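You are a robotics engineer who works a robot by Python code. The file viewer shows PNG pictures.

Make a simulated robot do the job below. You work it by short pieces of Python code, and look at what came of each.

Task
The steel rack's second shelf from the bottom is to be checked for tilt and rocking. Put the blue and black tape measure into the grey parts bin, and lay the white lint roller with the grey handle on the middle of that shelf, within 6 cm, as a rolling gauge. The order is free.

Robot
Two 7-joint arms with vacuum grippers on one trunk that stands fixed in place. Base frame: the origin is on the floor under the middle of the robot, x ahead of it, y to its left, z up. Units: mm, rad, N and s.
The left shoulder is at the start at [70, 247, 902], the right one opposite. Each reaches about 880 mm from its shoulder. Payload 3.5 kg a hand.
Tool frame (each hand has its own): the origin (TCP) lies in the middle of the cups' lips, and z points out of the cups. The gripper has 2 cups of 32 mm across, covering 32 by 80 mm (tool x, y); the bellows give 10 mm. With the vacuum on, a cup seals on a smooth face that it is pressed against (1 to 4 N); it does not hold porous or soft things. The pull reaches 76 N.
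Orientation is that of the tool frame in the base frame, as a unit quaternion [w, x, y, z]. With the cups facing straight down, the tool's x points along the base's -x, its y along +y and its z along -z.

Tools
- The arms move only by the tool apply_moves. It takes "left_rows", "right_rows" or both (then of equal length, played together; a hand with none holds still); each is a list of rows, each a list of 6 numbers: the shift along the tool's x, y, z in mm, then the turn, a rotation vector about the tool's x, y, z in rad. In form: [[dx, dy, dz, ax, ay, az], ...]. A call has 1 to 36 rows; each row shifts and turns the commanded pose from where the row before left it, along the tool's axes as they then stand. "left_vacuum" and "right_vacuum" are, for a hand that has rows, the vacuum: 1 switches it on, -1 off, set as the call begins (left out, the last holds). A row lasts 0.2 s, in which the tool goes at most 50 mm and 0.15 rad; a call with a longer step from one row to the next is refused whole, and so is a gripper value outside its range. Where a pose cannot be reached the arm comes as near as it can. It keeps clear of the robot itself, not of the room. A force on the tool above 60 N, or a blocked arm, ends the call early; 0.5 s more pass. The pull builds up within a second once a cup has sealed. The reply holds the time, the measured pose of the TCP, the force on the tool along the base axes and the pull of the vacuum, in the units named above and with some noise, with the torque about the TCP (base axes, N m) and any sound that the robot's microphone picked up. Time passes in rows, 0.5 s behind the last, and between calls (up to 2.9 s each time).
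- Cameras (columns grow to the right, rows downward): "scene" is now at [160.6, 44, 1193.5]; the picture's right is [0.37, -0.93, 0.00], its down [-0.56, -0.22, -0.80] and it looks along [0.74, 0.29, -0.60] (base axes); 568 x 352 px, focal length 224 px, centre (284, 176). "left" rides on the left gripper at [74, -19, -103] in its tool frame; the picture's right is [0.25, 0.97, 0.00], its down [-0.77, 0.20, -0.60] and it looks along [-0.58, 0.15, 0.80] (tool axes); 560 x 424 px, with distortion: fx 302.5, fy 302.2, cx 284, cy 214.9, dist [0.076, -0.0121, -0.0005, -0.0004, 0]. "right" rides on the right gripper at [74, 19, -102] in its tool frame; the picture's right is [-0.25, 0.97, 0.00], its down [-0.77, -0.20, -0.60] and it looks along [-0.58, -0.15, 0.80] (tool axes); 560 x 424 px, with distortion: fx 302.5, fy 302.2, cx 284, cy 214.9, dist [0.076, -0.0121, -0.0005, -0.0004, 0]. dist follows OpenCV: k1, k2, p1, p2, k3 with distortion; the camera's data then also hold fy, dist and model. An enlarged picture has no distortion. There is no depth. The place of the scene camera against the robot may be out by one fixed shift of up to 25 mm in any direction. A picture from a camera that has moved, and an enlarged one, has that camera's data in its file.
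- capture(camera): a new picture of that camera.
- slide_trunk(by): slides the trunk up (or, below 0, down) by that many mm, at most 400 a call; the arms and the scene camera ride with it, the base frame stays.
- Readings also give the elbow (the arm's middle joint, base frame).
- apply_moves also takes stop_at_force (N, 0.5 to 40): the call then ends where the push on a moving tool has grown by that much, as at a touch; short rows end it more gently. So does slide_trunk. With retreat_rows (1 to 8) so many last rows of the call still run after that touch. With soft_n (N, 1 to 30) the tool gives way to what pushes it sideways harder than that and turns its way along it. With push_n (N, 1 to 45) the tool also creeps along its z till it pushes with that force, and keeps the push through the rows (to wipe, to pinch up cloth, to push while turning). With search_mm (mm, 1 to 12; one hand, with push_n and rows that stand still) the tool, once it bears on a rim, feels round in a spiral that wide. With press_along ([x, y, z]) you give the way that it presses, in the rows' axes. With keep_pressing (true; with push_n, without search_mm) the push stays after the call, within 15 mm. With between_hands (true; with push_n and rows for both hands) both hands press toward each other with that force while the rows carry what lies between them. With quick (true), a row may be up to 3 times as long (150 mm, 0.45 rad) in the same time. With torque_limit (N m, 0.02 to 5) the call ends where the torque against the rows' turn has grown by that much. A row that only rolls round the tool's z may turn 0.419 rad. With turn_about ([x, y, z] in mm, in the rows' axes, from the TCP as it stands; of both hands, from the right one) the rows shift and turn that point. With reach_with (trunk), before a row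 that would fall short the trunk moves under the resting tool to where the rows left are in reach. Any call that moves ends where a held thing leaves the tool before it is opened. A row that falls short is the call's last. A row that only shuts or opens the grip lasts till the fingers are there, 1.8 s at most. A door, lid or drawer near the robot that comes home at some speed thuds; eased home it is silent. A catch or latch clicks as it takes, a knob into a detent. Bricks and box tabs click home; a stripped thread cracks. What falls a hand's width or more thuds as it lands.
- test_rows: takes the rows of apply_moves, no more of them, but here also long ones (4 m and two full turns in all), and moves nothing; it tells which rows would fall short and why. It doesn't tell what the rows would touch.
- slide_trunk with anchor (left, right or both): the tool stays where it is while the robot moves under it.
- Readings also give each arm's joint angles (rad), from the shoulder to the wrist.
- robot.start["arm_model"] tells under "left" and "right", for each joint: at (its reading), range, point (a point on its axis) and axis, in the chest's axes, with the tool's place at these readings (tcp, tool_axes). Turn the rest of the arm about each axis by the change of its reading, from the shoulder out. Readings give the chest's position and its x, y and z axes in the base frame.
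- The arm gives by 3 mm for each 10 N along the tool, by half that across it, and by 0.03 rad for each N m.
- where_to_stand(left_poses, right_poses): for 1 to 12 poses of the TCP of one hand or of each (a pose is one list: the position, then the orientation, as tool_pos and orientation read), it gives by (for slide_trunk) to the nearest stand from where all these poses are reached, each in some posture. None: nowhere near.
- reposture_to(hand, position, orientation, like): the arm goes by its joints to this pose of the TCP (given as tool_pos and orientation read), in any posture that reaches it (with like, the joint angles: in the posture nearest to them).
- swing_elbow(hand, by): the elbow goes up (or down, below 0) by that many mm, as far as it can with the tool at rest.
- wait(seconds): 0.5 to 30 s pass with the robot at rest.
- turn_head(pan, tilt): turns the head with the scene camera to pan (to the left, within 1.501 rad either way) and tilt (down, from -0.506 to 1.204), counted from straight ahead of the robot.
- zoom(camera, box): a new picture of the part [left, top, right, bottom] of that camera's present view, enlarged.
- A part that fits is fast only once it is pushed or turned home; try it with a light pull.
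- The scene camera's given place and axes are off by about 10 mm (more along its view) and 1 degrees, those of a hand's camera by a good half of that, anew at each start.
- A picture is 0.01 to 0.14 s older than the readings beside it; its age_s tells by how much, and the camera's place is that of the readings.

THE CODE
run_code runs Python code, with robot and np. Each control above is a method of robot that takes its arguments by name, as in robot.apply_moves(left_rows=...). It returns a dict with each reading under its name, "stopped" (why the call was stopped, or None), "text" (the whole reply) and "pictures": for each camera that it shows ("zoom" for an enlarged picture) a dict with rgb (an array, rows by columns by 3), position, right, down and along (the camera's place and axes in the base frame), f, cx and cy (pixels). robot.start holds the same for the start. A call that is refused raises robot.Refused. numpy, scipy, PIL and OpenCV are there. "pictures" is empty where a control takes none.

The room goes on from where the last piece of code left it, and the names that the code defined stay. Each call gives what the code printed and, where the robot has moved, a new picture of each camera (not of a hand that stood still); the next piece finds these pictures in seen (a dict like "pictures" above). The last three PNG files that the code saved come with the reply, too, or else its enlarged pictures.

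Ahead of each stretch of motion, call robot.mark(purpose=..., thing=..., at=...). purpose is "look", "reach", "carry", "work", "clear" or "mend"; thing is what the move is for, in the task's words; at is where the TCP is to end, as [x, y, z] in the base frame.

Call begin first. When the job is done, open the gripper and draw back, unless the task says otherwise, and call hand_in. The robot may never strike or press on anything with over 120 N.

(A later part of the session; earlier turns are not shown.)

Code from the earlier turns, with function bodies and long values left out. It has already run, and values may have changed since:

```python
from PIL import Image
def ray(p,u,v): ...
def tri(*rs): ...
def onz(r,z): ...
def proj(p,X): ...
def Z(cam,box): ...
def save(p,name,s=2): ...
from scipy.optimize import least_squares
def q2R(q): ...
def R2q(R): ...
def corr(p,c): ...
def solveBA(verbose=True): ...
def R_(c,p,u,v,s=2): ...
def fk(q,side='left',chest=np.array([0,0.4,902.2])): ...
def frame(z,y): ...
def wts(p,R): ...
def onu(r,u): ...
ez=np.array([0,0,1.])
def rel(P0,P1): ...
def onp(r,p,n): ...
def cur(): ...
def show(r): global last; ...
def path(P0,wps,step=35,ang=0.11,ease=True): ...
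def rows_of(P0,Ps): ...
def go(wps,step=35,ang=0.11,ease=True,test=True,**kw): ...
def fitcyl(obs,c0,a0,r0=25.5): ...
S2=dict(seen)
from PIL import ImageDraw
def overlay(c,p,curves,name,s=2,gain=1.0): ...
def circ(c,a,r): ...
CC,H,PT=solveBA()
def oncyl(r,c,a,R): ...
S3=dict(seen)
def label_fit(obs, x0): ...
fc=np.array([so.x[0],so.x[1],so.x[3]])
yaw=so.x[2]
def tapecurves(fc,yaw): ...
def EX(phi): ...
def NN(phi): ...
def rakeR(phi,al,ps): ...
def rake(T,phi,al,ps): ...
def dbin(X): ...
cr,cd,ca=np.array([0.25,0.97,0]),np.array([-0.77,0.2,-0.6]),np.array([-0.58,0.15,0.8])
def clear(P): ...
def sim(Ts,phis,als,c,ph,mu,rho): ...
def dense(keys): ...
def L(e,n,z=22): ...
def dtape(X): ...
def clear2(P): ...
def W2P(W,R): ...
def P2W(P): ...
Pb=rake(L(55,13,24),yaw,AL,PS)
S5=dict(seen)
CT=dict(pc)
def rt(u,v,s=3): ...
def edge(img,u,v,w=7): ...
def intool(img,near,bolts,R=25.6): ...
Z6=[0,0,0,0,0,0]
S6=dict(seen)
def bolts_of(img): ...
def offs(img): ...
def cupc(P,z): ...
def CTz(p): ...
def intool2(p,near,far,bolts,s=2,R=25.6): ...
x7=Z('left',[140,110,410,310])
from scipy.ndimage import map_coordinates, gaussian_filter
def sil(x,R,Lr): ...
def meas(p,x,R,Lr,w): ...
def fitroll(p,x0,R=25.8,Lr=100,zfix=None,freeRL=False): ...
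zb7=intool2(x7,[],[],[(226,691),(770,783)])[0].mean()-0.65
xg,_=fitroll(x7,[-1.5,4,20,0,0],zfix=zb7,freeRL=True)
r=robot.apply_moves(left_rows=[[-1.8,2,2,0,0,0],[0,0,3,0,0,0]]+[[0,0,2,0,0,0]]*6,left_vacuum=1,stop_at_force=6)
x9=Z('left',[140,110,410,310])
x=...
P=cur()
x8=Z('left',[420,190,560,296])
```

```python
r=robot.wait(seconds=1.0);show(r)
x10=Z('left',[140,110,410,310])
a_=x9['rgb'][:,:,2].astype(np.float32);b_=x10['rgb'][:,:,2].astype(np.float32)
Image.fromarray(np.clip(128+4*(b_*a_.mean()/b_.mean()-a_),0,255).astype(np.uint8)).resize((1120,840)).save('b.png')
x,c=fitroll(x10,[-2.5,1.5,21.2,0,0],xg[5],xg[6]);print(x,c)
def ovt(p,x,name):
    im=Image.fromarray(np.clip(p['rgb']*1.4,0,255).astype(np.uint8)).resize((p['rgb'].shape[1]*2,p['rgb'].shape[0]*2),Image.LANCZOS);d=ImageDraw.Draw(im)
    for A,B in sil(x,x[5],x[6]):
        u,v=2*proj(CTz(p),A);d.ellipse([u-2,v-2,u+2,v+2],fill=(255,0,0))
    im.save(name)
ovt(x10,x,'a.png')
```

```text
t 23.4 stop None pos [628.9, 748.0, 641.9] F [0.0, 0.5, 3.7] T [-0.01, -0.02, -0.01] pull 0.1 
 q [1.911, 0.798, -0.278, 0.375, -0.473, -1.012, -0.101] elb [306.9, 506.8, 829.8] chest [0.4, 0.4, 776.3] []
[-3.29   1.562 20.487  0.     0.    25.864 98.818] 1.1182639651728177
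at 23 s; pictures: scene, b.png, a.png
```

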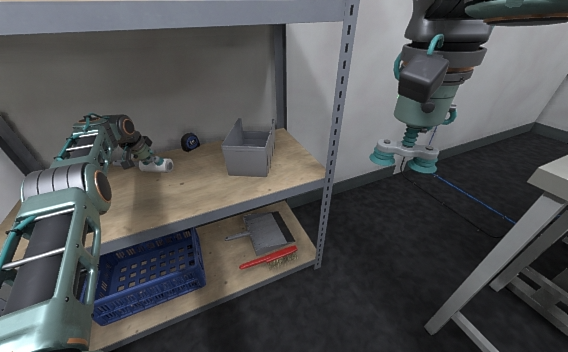

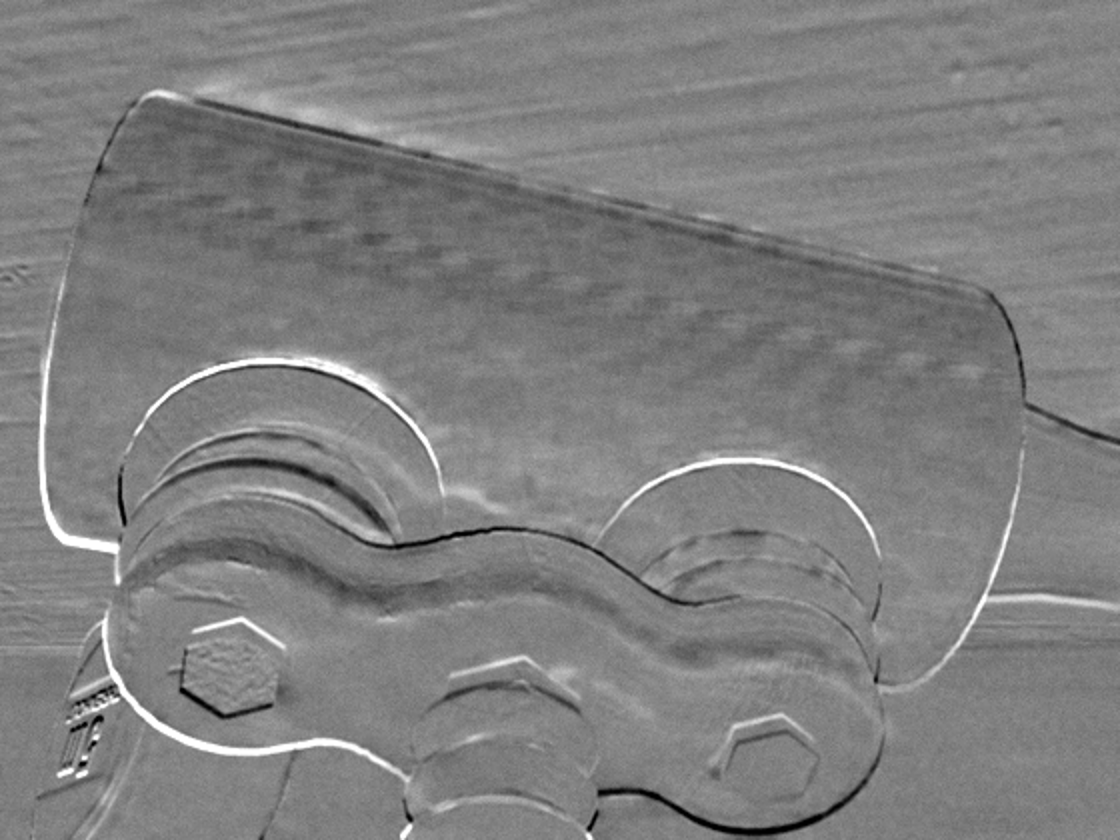

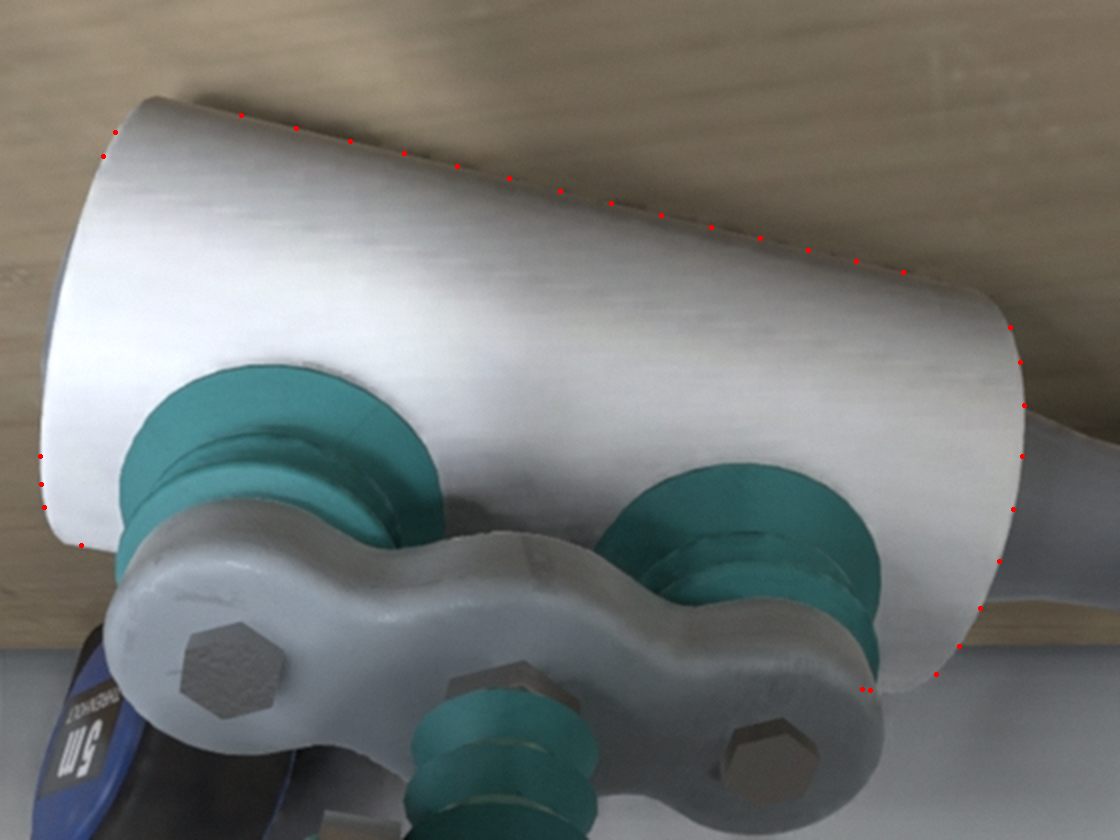

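```python
def knotd(x,uv,tilt):
    t=np.radians(tilt);upv=np.array([-np.sin(t),0,-np.cos(t)]);fw=np.array([-np.cos(t),0,np.sin(t)])
    c=np.array(x[:3],float);K=onp(ray(CT,*uv),c-25.86*upv,upv);return round((c-K)@fw,1),round((c-K)[1],1)
xi,_=fitroll(S2['left'],[2.4,3.8,63.4,0,0],xg[5],xg[6]);print(xi,_)
print('init',knotd([2.4,3.8,63.4],(743/3,181/3),25))
print('g1',knotd([-.5,2.85,23.2],(712/3,246/3),25.2))
print('g2',knotd([-1.5,4.5,17.5],(717/3,293/3),24.2))
print('g2b',knotd([-1.0,4.4,19.8],(241.5,81.5),24.2))
print('g3',knotd([-1.1,4.4,19.2],(243.5,71.5),24.2))
print('off',knotd([-1.3,4.6,33.85],(247,62),24.2))
print('now',knotd([-2.8,1.5,21.1],(238.5,62),24.2))
```

```text
[ 1.478  3.334 62.767  0.003  0.    25.859 98.819] 5.242105774302236
init (np.float64(40.0), np.float64(28.1))
g1 (np.float64(42.9), np.float64(27.4))
g2 (np.float64(38.7), np.float64(27.3))
g2b (np.float64(45.2), np.float64(27.2))
g3 (np.float64(50.1), np.float64(26.8))
off (np.float64(50.9), np.float64(27.1))
now (np.float64(55.0), np.float64(26.3))
at 23 s; pictures: none, as the robot has not moved
```

```python
rows=[[0,0,-4,0,0,0],[-0.5,0,-5,0,0,0],[-3.5,-1,-1,0,-0.02,0],[-2.5,-1,1,0,-0.02,0],[0,0,3,0,0,0],[0,0,2,0,0,0],[0,0,2,0,0,0],[0,0,1.5,0,0,0],Z6]
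print(robot.test_rows(left_rows=rows)['text'])
r=robot.apply_moves(left_rows=rows,left_vacuum=1);show(r)
def rollnow(x0=[0,3.5,21.5,0,0],name='a.png'):
    p=Z('left',[140,100,410,310]);best=None
    for dx in (-2.5,0,2.5):
        for dz in (-2,2):
            x,c=fitroll(p,np.array(x0[:5])+[dx,0,dz,0,0],xg[5],xg[6])
            if best is None or c<best[1]: best=(x,c)
    print('roll in tool',*best);ovt(p,best[0],name);return best[0]
xr=rollnow()
```

```text
every row is in reach
t 25.2 stop None pos [635.4, 747.1, 646.1] F [-0.7, 0.3, 3.0] T [-0.02, 0.04, -0.04] pull 0.1 
 q [1.92, 0.796, -0.286, 0.386, -0.487, -0.972, -0.087] elb [308.6, 510.3, 834.3] chest [0.5, 0.4, 776.3] []
roll in tool [-0.286  2.164 16.304 -0.021  0.001 25.867 98.817] 18.315374803652016
at 25 s; pictures: scene, left, a.png
```

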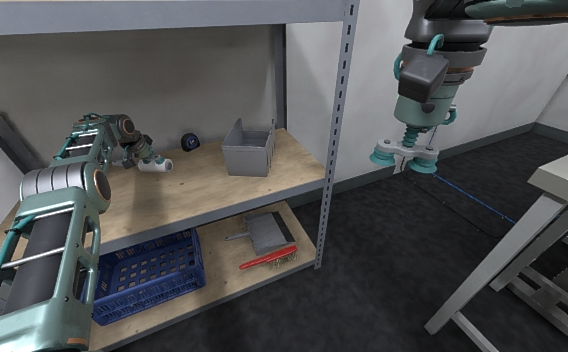

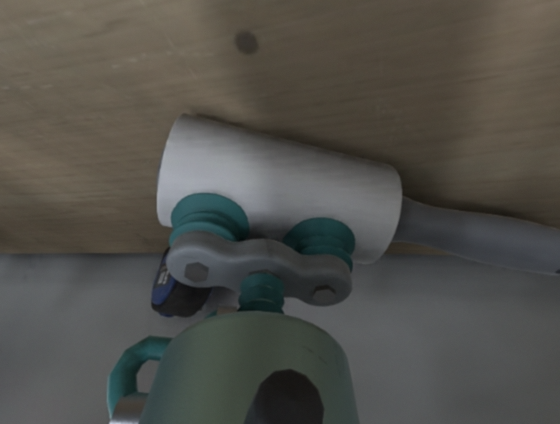

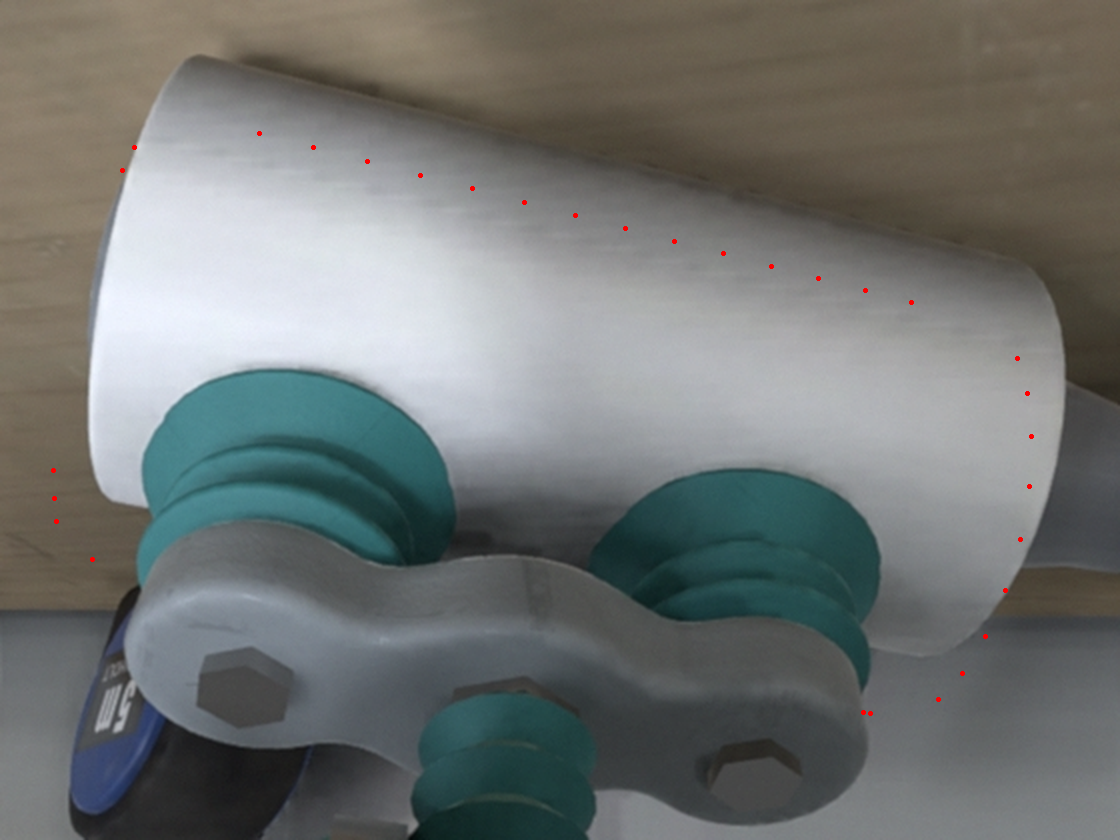

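```python
xr=rollnow([5.5,5,21,0,0]);print(knotd(xr,(246.5,42),26.5))
print(intool2(Z('left',[140,100,410,310]),[],[],[(245,692),(756,780)]))
```

```text
roll in tool [ 6.098  4.119 20.467 -0.004  0.001 25.862 98.818] 0.5942705491343933
(np.float64(53.3), np.float64(26.9))
(array([-5.15, -5.1 ]), [])
at 25 s; pictures: a.png
```

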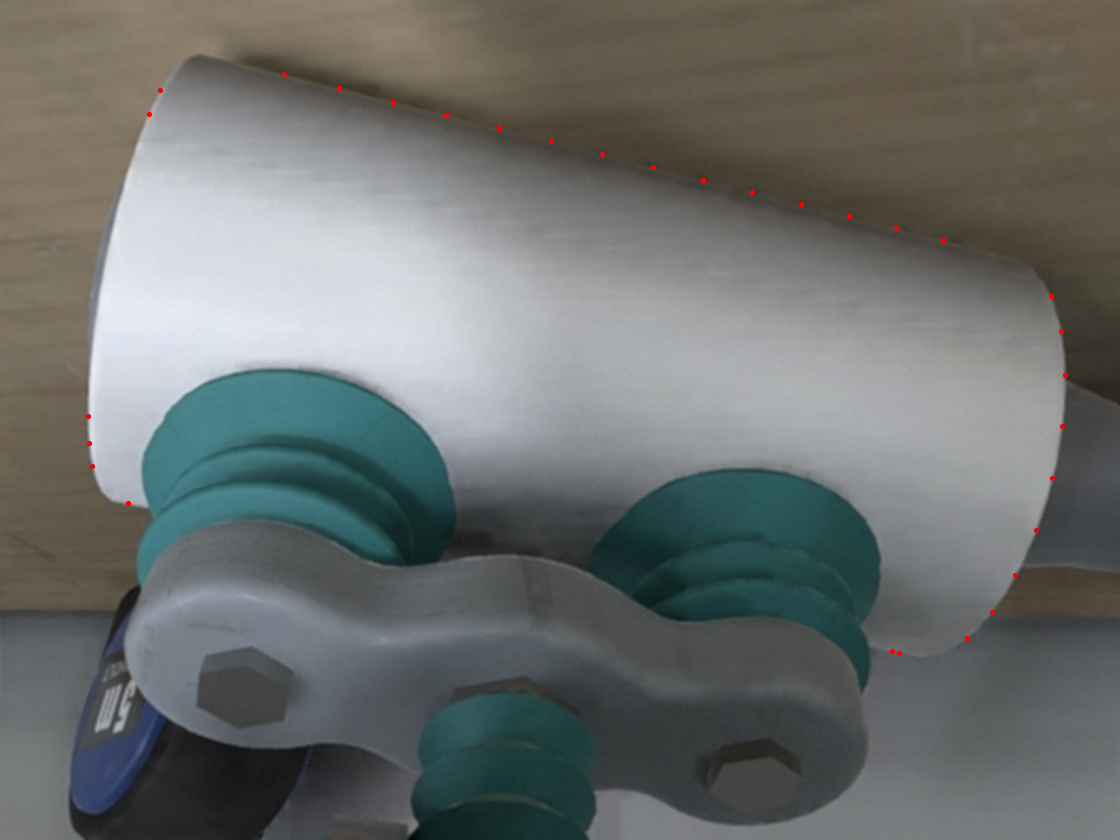

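```python
gain=1.0
for i in range(6):
    dx=float(np.clip((xr[0]+0.2)/gain*0.7,0.8,4.5))
    r=robot.apply_moves(left_rows=[[dx/3,0,-0.05*dx,0,0,0]]*3,left_vacuum=1);show(r)
    x_old=xr[0];xr=rollnow(xr[:5]-np.array([dx*0.7,0,0,0,0]));gain=float(np.clip((x_old-xr[0])/dx,0.5,1.3))
    if r['left_pull']>5 or xr[0]<-0.8: break
```

```text
t 26.2 stop None pos [631.5, 747.6, 643.5] F [-1.0, 0.1, 3.4] T [-0.05, 0.07, -0.01] pull 0.1 
 q [1.96, 0.785, -0.36, 0.447, -0.532, -0.922, -0.052] elb [306.7, 505.9, 841.2] chest [0.4, 0.3, 776.3] []
roll in tool [ 3.197  4.089 20.456 -0.003  0.001 25.864 98.818] 0.7408527495566262
t 26.9 stop None pos [628.1, 746.1, 642.5] F [-0.5, -1.6, 4.0] T [-0.02, 0.0, 0.03] pull 0.1 
 q [1.984, 0.777, -0.403, 0.49, -0.553, -0.89, -0.04] elb [307.0, 506.7, 848.1] chest [0.4, 0.3, 776.3] []
roll in tool [ 0.614  4.056 20.422 -0.003  0.001 25.864 98.818] 0.47341064576045805
t 27.8 stop None pos [628.3, 745.3, 641.5] F [-1.6, -0.7, 3.1] T [0.01, -0.02, 0.03] pull 0.0 
 q [1.991, 0.775, -0.415, 0.503, -0.56, -0.88, -0.037] elb [309.6, 505.5, 852.8] chest [0.4, 0.3, 776.3] []
roll in tool [-1.418  4.054 20.039 -0.003  0.001 25.863 98.818] 0.42464576995627346
at 28 s; pictures: scene, left, a.png
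```

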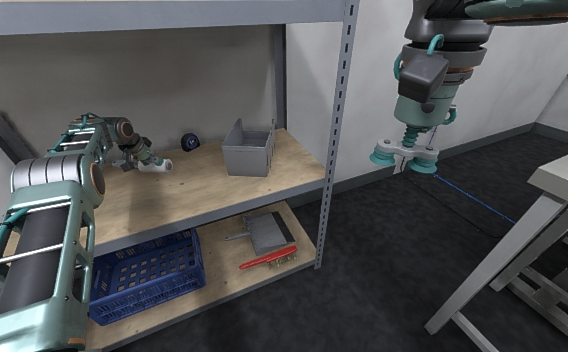

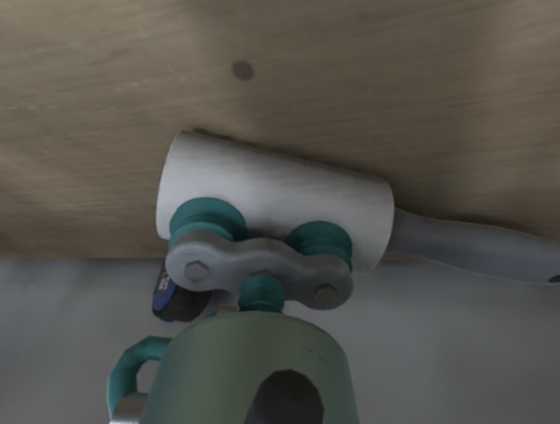

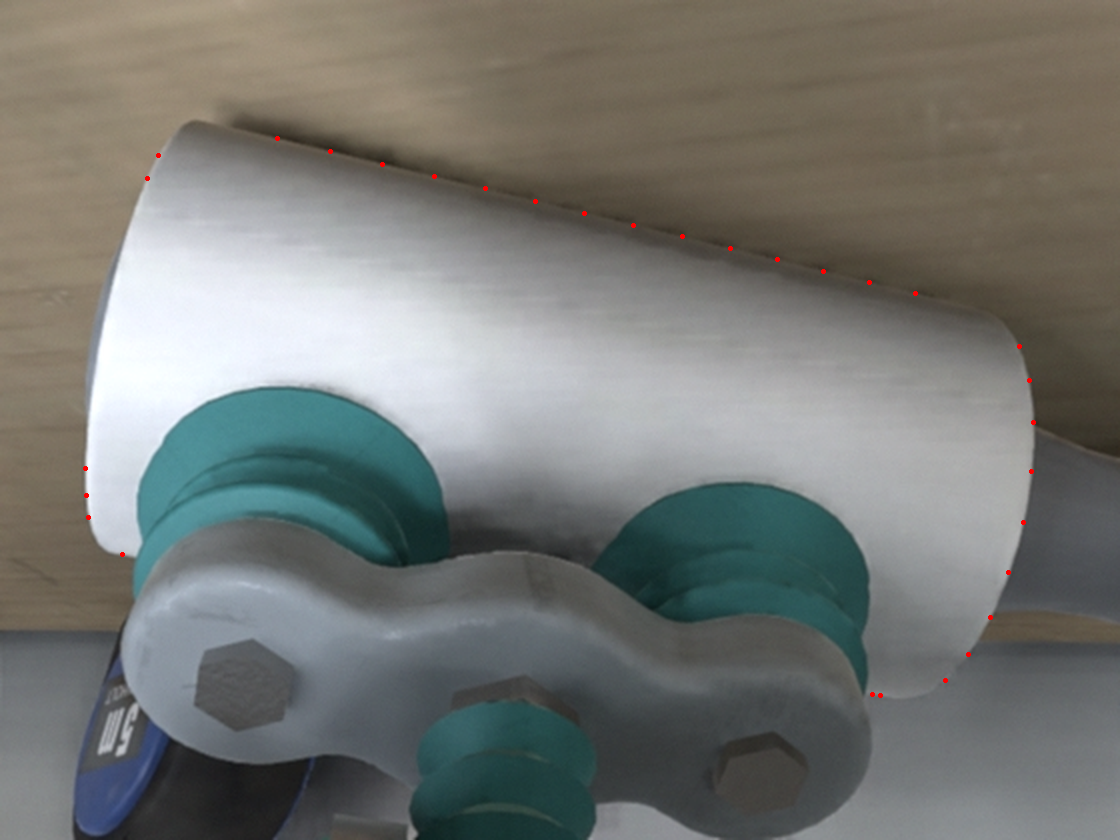

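```python
r=robot.apply_moves(left_rows=[[-0.8,0,1.2,0,0,0]]*2+[[-0.1,0,1.1,0,0,0]]*4+[Z6]*2,left_vacuum=1,stop_at_force=12);show(r)
xr=rollnow([-0.5,4,16.5,0,0])
```

```text
t 29.7 stop None pos [631.2, 746.7, 635.5] F [0.9, -0.6, 0.2] T [0.01, -0.01, 0.0] pull 0.0 
 q [1.943, 0.787, -0.351, 0.445, -0.529, -0.911, -0.056] elb [307.5, 505.8, 837.2] chest [0.7, 0.7, 776.3] []
roll in tool [ 0.978  3.081 14.352 -0.001 -0.    25.86  98.819] 17.19463770544322
at 30 s; pictures: scene, left, a.png
```

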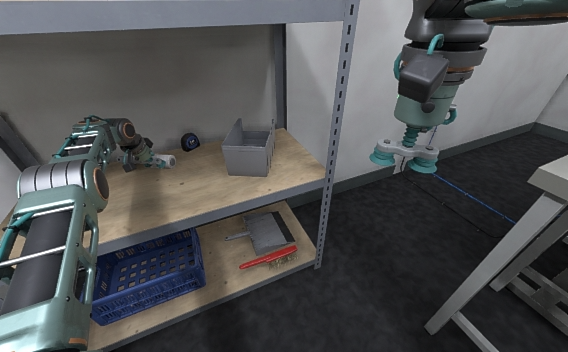

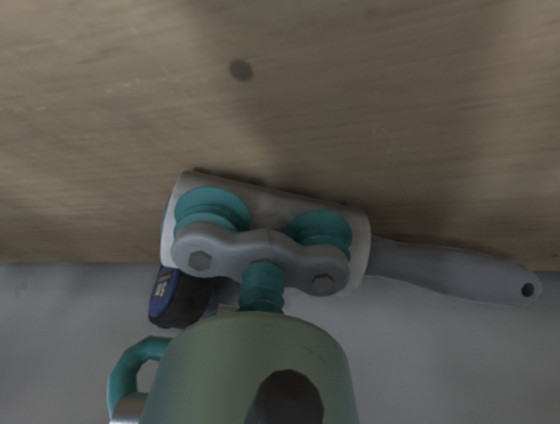

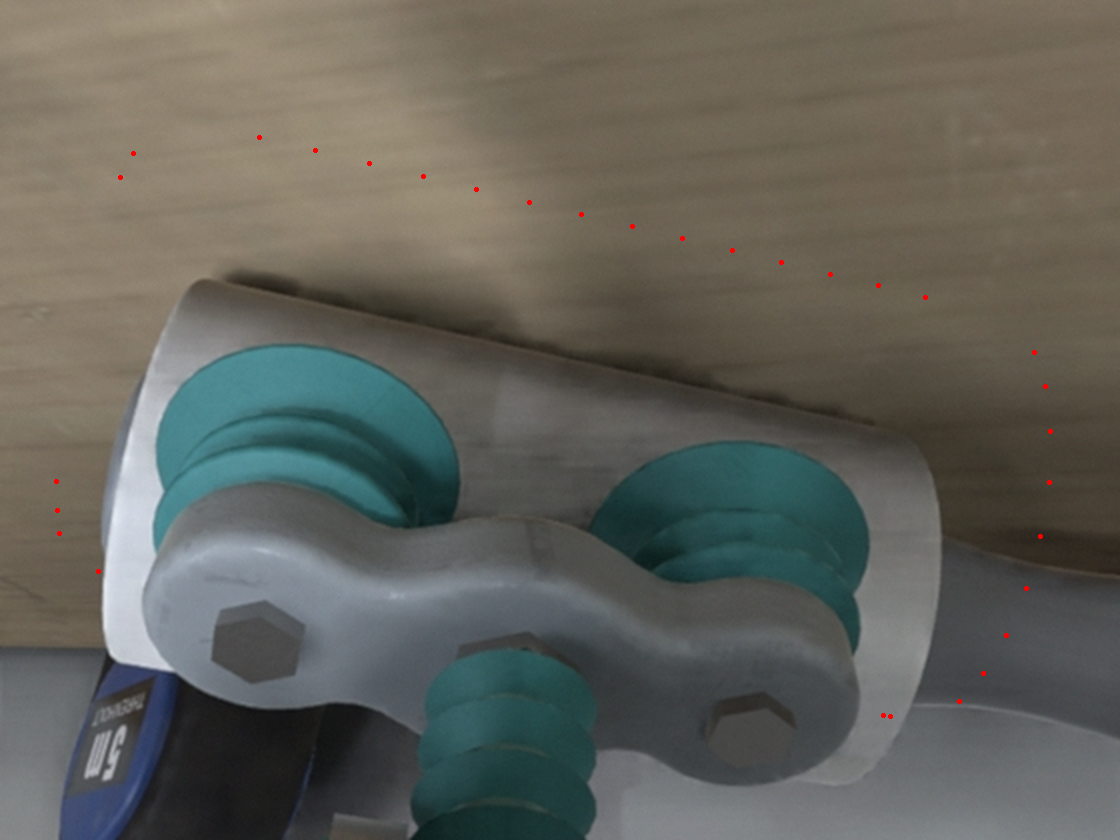

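```python
p=seen['left'];x11=Z('scene',[135,140,205,184])
ob=[R_('left',p,*a,1) for a in [(200,174.5),(270,191),(350,208)]]
P=cur()
xx=Z('left',[140,100,410,310]);c=CTz(xx)
def res(x):
    cc=np.array([x[0],x[1],x[2]]);a=np.array([x[3],1,0]);a/=np.linalg.norm(a);r=[]
    for u,v in [(230,283),(560,356),(890,428),(130,665),(825,784)]:
        o,d=ray(c,u/2,v/2);n=np.cross(d,a);n/=np.linalg.norm(n);r.append(abs((o-cc)@n)-25.86)
    for (u,v),s in [((105,540),-1),((938,560),1)]: r.append((oncyl(ray(c,u/2,v/2),cc,a,25.86)-cc)@a-s*49.4)
    return r
so=least_squares(res,[-28,4,27,0]);print(so.x,so.fun)
rcm=P[0]+P[1]@so.x[:3];ra=P[1]@np.array([so.x[3],1,0]);ra[2]=0;ra/=np.linalg.norm(ra);rp=np.cross(ra,ez);print(rcm,ra)
overlay('scene',x11,[circ(rcm-49.4*ra,ra,25.86),circ(rcm+49.4*ra,ra,25.86)]+tapecurves(fc,yaw)[:1],'a.png',2,1.4)
CAM=np.array([np.array([82,-21,-114])+a*cr+b*cd+c_*ca for a in(-13,0,13) for b in(-13,0,13) for c_ in(-12,0,12)])
def hook(c,thd,x=42,z=-10,y=-14):
    t=np.radians(thd);R=frame(rp*np.sin(t)-ez*np.cos(t),ra);return (c-R@np.array([x,y,z]),R)
for t in (48,52,56,60): print(t,clear(hook(rcm,t,45)))
```

```text
[-24.949   4.283  24.583   0.002] [ 0.083  0.023  0.098  0.092  0.107  0.089 -0.089]
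[662.017 759.907 624.499] [-0.274  0.962  0.   ]
48 {'reach': np.float64(698.2680627189084), 'cam_shelf': np.float64(51.93825872445257), 'cam_bin': np.float64(252.26409854576366), 'rol_bin': np.float64(213.9867679681753), 'body_bin': np.float64(225.3724797050005), 'body_shelf': np.float64(43.06776662137236), 'W': array([558.494, 744.956, 778.384])}
52 {'reach': np.float64(689.196092524327), 'cam_shelf': np.float64(45.36513728897762), 'cam_bin': np.float64(252.69133310434006), 'rol_bin': np.float64(213.9918814498282), 'body_bin': np.float64(225.40092498124642), 'body_shelf': np.float64(42.41327683553209), 'W': array([548.414, 742.083, 770.779])}
56 {'reach': np.float64(680.7428407899176), 'cam_shelf': np.float64(37.8947984425522), 'cam_bin': np.float64(253.02930650429056), 'rol_bin': np.float64(213.99864278770593), 'body_bin': np.float64(225.4290216475663), 'body_shelf': np.float64(41.436055095460915), 'W': array([538.868, 739.362, 762.461])}
60 {'reach': np.float64(672.9735434280507), 'cam_shelf': np.float64(29.515745552401086), 'cam_bin': np.float64(253.2689456602393), 'rol_bin': np.float64(214.00701904124986), 'body_bin': np.float64(225.45663281982627), 'body_shelf': np.float64(40.140862327246396), 'W': array([529.904, 736.807, 753.47 ])}
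at 30 s; pictures: a.png
```

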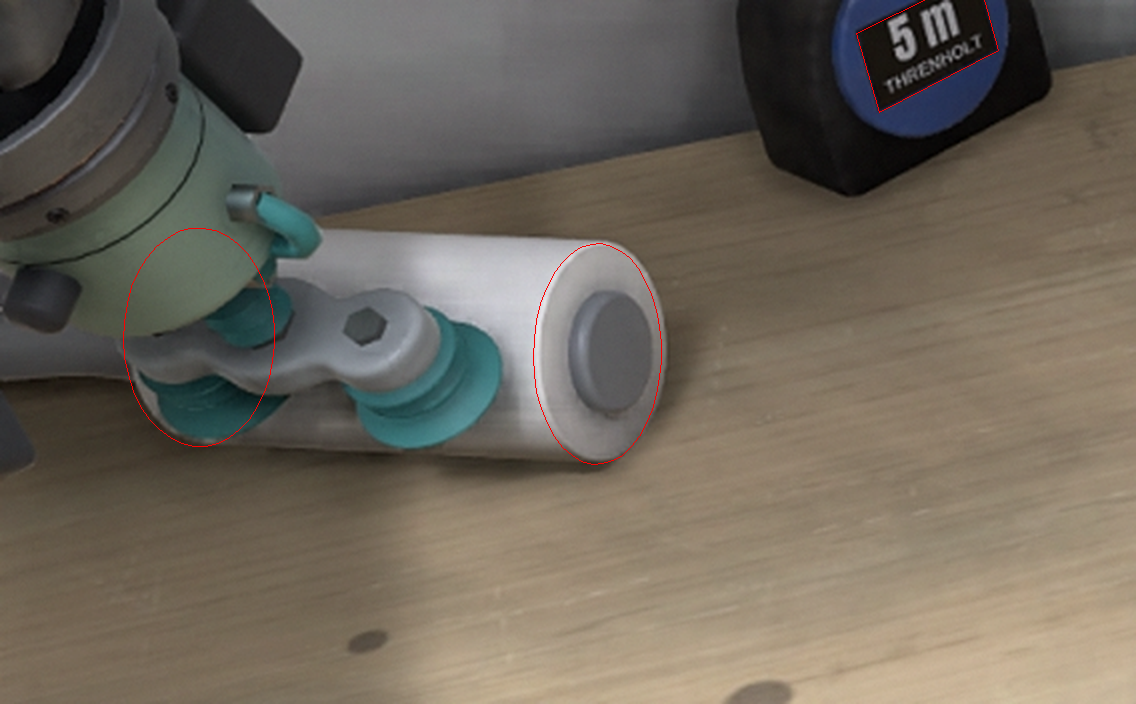

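```python
wps=[hook(rcm,31,-16,40,0),hook(rcm,42,18,39,-10),hook(rcm,50,43,23,-17),hook(rcm,54,48,3,-20),hook(rcm,54,45,-6,-20)]
pull=[hook(rcm-d*rp,t,41.5,-7,-20) for d,t in ((4,52),(25,42),(60,32),(125,22))]
print([round(clear(P)['reach']) for P in wps+pull])
robot.mark(purpose='mend',thing='white lint roller with the grey handle',at=[float(x) for x in pull[-1][0]])
r=go(wps,step=18,ang=0.1,left_vacuum=-1)
if r and not r['stopped'] and np.linalg.norm(r['left_contact_force'])<3:
    r=go(pull,step=6,ang=0.05,ease=False,stop_at_force=10)
```

```text
[668, 666, 673, 680, 685, 685, 690, 686, 658]
t 32.0 stop None pos [688.4, 789.2, 657.3] F [0.9, -0.2, 0.0] T [0.02, 0.0, 0.02] pull 0.1 
 q [1.728, 0.876, 0.003, 0.251, -0.464, -0.557, -0.213] elb [301.9, 522.2, 782.9] chest [0.7, 0.7, 776.4] []
t 37.2 stop None pos [575.6, 754.8, 634.0] F [0.9, 0.7, -0.4] T [0.02, 0.01, 0.02] pull 0.1 
 q [2.149, 0.75, -0.609, 0.749, -0.581, -0.813, -0.099] elb [295.1, 503.3, 891.3] chest [-0.7, 0.3, 776.3] []
at 37 s; pictures: scene, left
```

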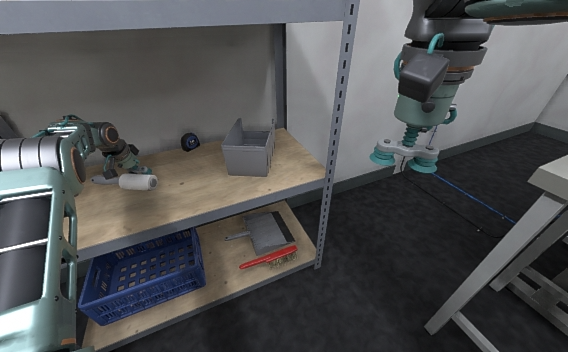

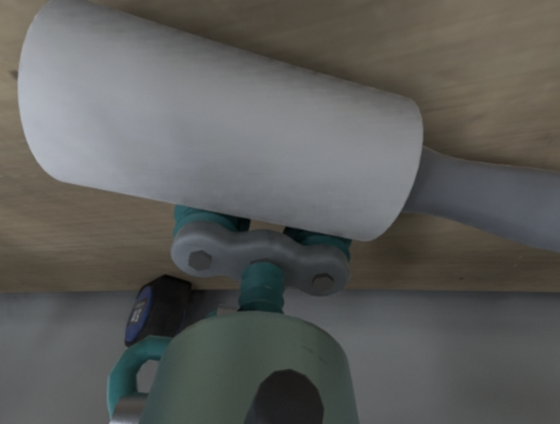

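```python
def fitpts(c,edges,ends,x0,s=1):
    def res(x):
        cc=np.array(x[:3]);a=np.array([x[3],1,0]);a/=np.linalg.norm(a);r=[]
        for u,v in edges:
            o,d=ray(c,u/s,v/s);n=np.cross(d,a);n/=np.linalg.norm(n);r.append(abs((o-cc)@n)-25.86)
        for (u,v),sg_ in ends: r.append((oncyl(ray(c,u/s,v/s),cc,a,25.86)-cc)@a-sg_*49.4)
        return r
    so=least_squares(res,x0);print(so.x,so.fun);return so.x
x=fitpts(CT,[(110,6),(260,51),(405,95),(70,182),(220,213),(360,240)],[((19,90),-1),((420,165),1)],[42,-20,-7,0])
P=cur();rcm=P[0]+P[1]@x[:3];ra=P[1]@np.array([x[3],1,0]);ra[2]=0;ra/=np.linalg.norm(ra);rp=np.cross(ra,ez);print(rcm,ra);rcm[2]=H+25.9
wps=[hook(rcm,20,48,4,-19),hook(rcm,14,42,28,-13),hook(rcm,7,18,42,-4),hook(rcm,2,0,36,0)]
print([round(clear(P)['reach']) for P in wps])
robot.mark(purpose='mend',thing='white lint roller with the grey handle',at=[float(v) for v in hook(rcm,2,0,22,0)[0]])
r=go(wps,step=18,ang=0.1)
xr=rollnow([0,0,36,0,0])
```

```text
[ 41.648 -16.922  -6.663   0.002] [-0.022  0.555 -0.146  0.07   0.376 -0.066  0.156 -0.156]
[540.696 727.334 624.375] [-0.275  0.961  0.   ]
[666, 673, 671, 670]
t 38.8 stop None pos [539.0, 726.8, 659.8] F [0.3, 0.7, -0.6] T [0.0, 0.01, 0.04] pull 0.0 
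 q [2.128, 0.745, -0.515, 0.597, -0.52, -1.318, -0.084] elb [298.0, 498.4, 884.2] chest [-0.8, 0.3, 776.3] []
roll in tool [-1.182  0.342 36.403 -0.007 -0.    25.863 98.818] 1.9555263168421317
at 39 s; pictures: scene, left, a.png
```

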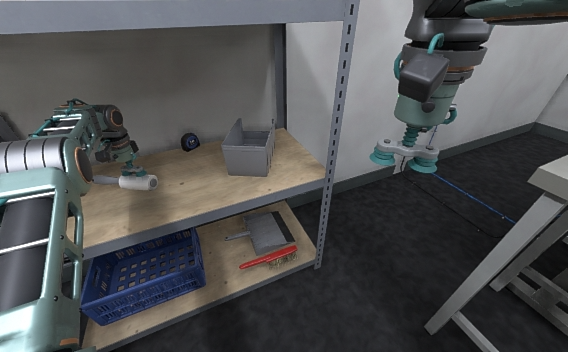

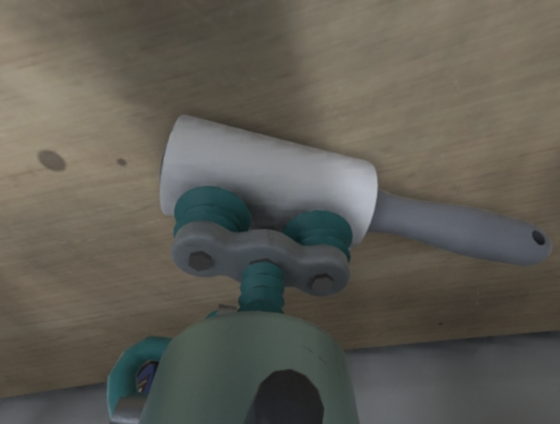

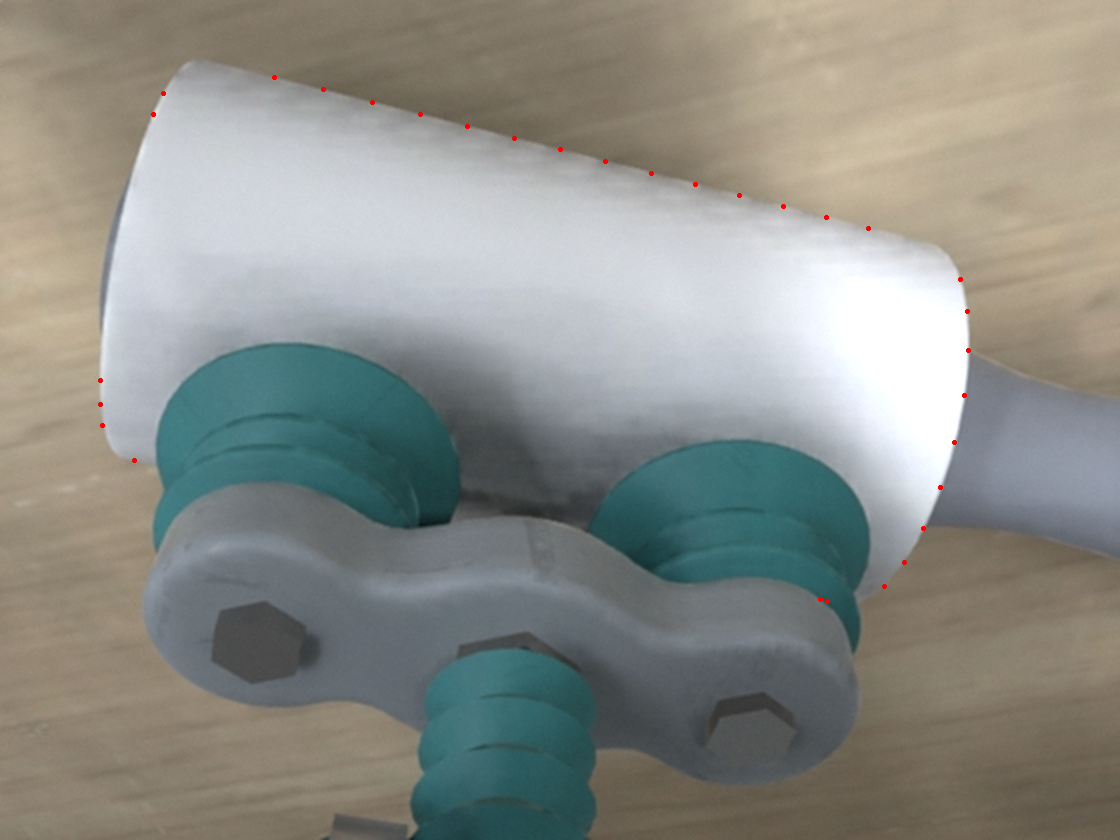

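```python
r=robot.apply_moves(left_rows=[[-0.9,-2,4,0,0,0.007],[0,-1,4,0,0,0],[0,0,3,0,0,0],[0,0,3,0,0,0],[0,0,2,0,0,0],[0,0,1.5,0,0,0],Z6],left_vacuum=1,stop_at_force=14);show(r)
xr=rollnow([-0.3,3.3,20,0,0])
```

```text
t 40.4 stop None pos [542.0, 725.6, 644.1] F [-0.8, 0.8, 3.4] T [-0.02, 0.01, -0.03] pull 0.0 
 q [2.107, 0.74, -0.517, 0.62, -0.524, -1.276, -0.082] elb [302.6, 497.6, 882.5] chest [-0.9, -0.0, 776.4] []
roll in tool [-0.872  2.696 20.486 -0.009  0.001 25.863 98.818] 2.9607207334515553
at 41 s; pictures: scene, left, a.png
```

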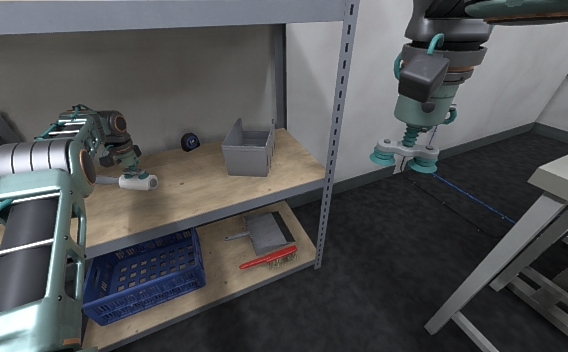

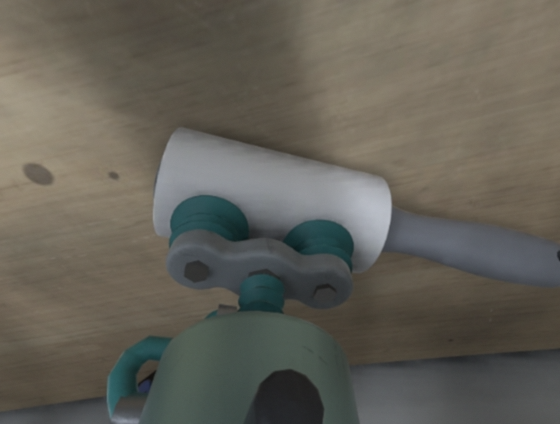

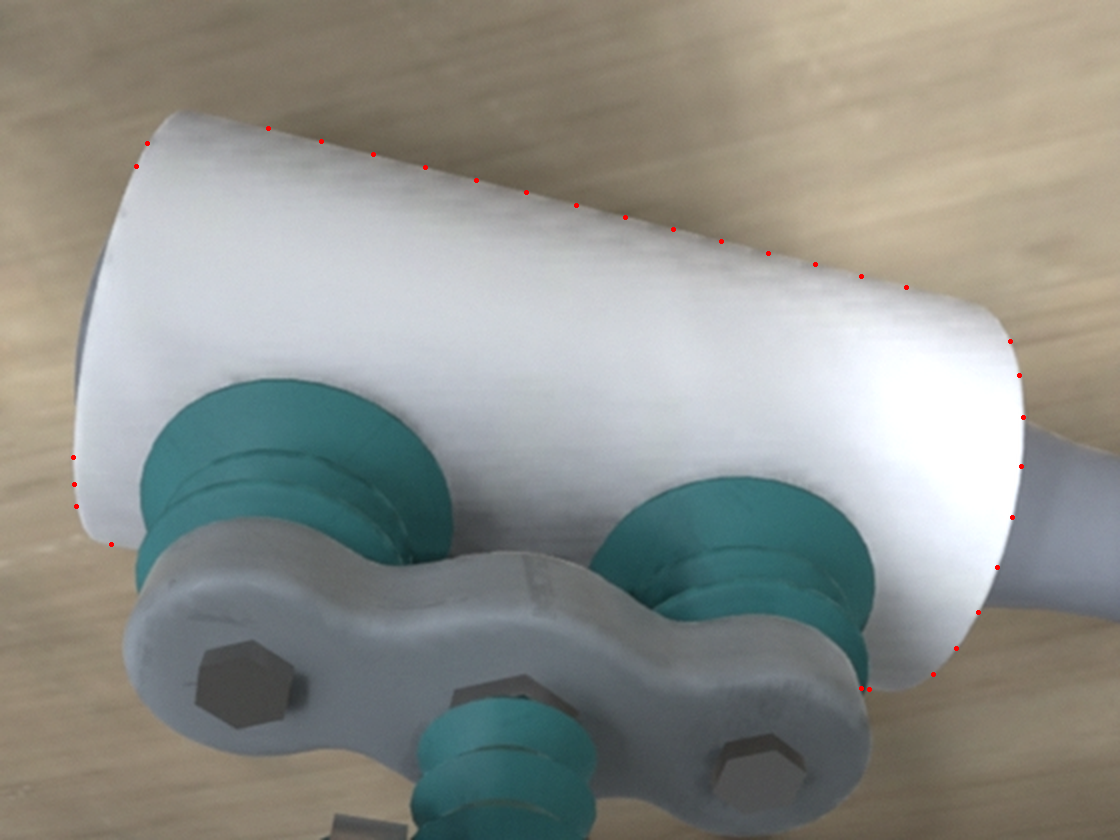

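```python
r=robot.apply_moves(left_rows=[[-0.4,0,1.8,0,0,0]]*3+[[-0.2,0,1,0,0,0]]*2+[Z6]*2,left_vacuum=1);show(r)
xr=rollnow([-0.3,2.7,16,0,0])
```

```text
t 42.0 stop None pos [543.2, 724.2, 639.1] F [-0.3, 0.7, 7.0] T [-0.11, 0.05, 0.01] pull 75.5 
 q [2.084, 0.747, -0.496, 0.599, -0.511, -1.283, -0.089] elb [303.4, 499.8, 875.6] chest [-0.0, -0.8, 776.5] []
roll in tool [ 0.963  2.718 16.649 -0.009  0.001 25.862 98.818] 1.980750989654059
at 42 s; pictures: scene, left, a.png
```

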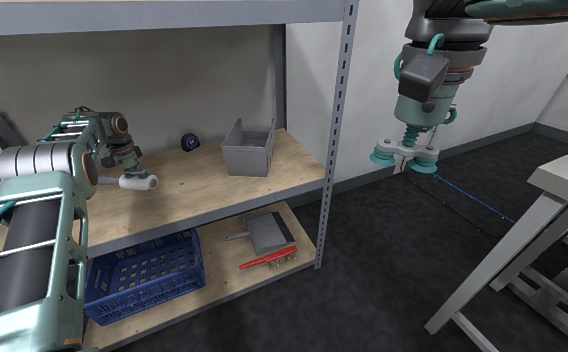

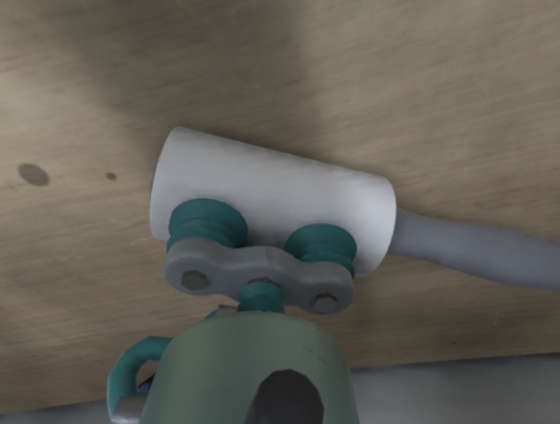

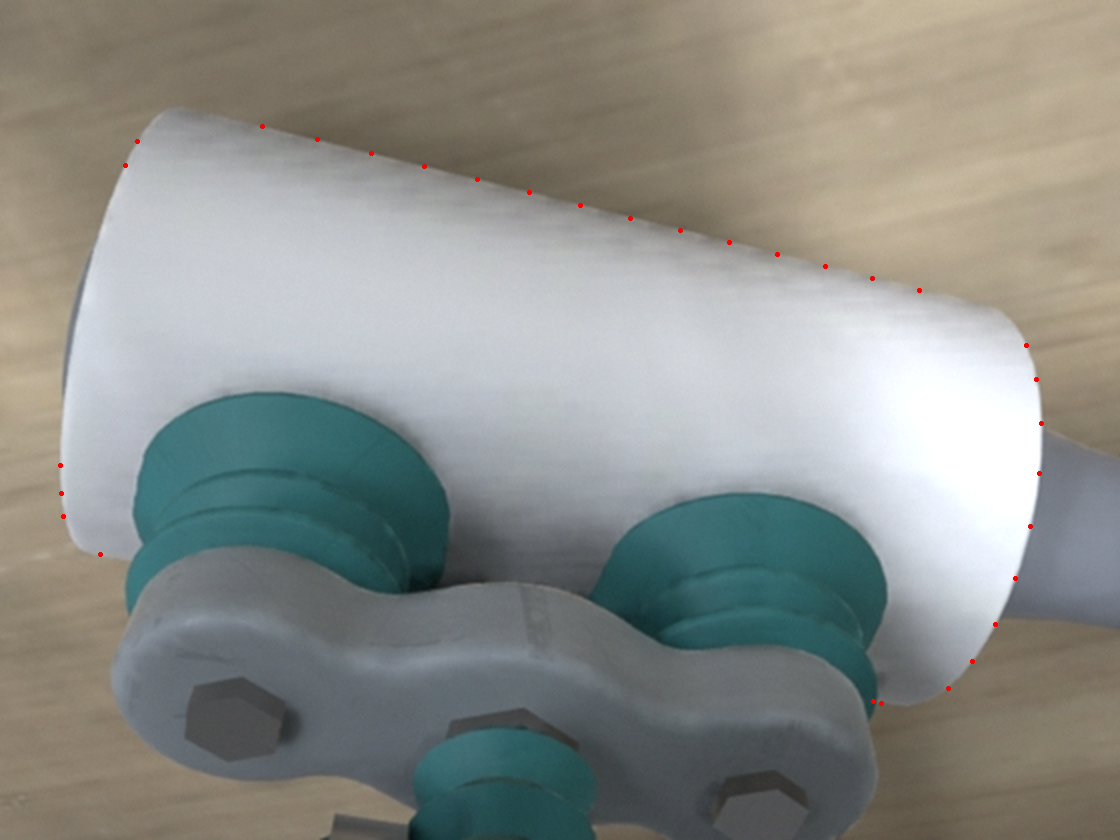

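```python
robot.mark(purpose='carry',thing='white lint roller with the grey handle',at=[float(x) for x in Pb[0]])
r=robot.apply_moves(left_rows=[[0,0,-d,0,0,0] for d in (1,2,2,2,2,2,2,3,4,3,2)]+[Z6]*2,left_vacuum=1);show(r)
xr=rollnow([0.5,2.7,25.5,0,0])
```

```text
t 43.3 stop stopped in row 6 (left hand): the held thing left the tool; the commanded pose is now the measured one pos [542.7, 724.7, 647.3] F [-0.4, -1.4, 1.9] T [0.02, 0.01, -0.01] pull 0.1 
 q [2.101, 0.744, -0.506, 0.604, -0.515, -1.29, -0.087] elb [303.5, 499.9, 881.0] chest [-0.7, 0.6, 776.2] []
roll in tool [ 3.296  2.692 22.356 -0.007  0.001 25.86  98.819] 1.4630041751066751
at 43 s; pictures: scene, left, a.png
```

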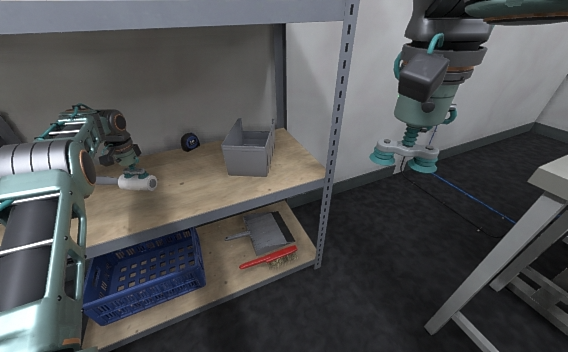

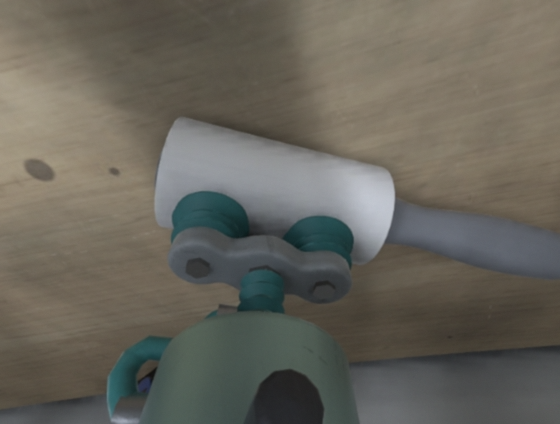

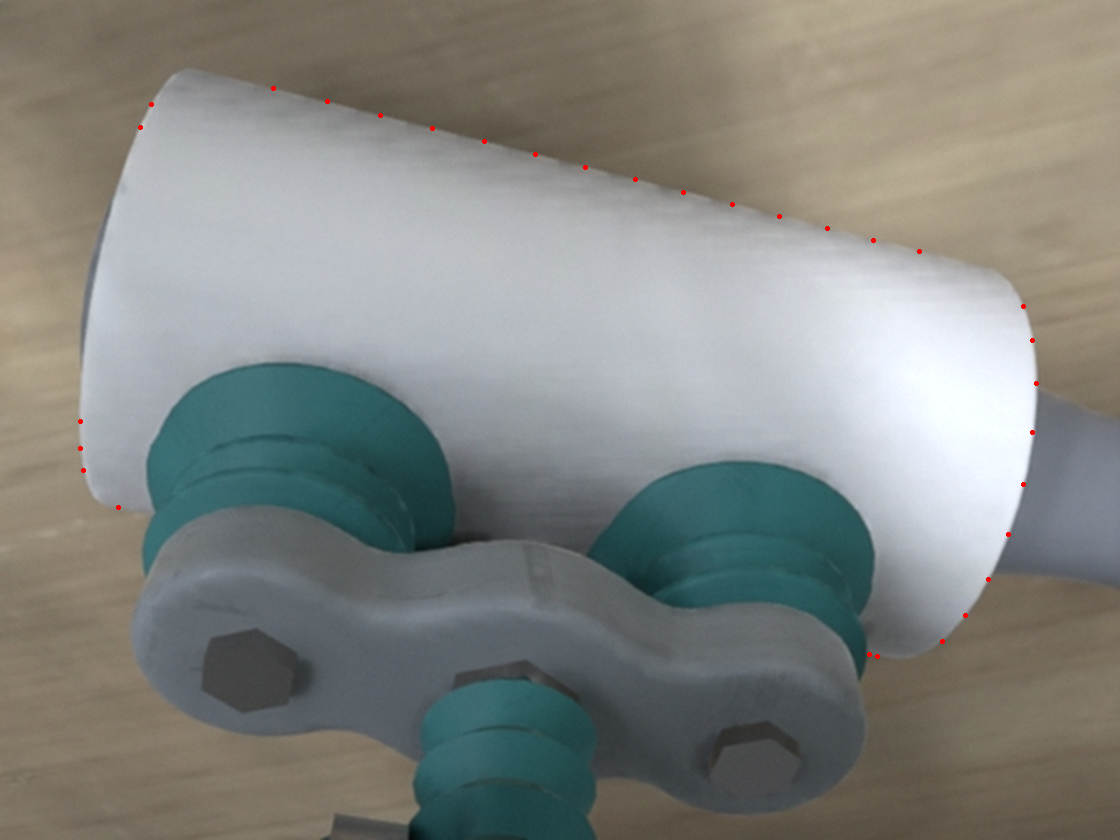

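```python
robot.mark(purpose='mend',thing='white lint roller with the grey handle',at=[542.,725.,640.])
h1=Z('left',[440,190,560,300])
r=robot.apply_moves(left_rows=[[0,0,-3,0,0,0],[0,0,-3,0,0,0],[-2,0,-1,0,0,0]],left_vacuum=1);show(r)
xr=rollnow([1.5,2.7,28,0,0]);h2=Z('left',[440,190,560,300])
Image.fromarray(np.hstack([h1['rgb'],h2['rgb']])).save('b.png')
```

```text
t 44.4 stop None pos [543.4, 726.0, 652.3] F [0.7, -0.6, 0.4] T [0.01, 0.02, -0.01] pull 0.1 
 q [2.098, 0.75, -0.487, 0.574, -0.501, -1.321, -0.096] elb [298.6, 503.6, 880.0] chest [-0.6, 0.8, 776.2] []
roll in tool [ 5.699  3.174 26.031 -0.014 -0.001 25.866 98.817] 16.648167444807818
at 44 s; pictures: scene, left, a.png, b.png
```

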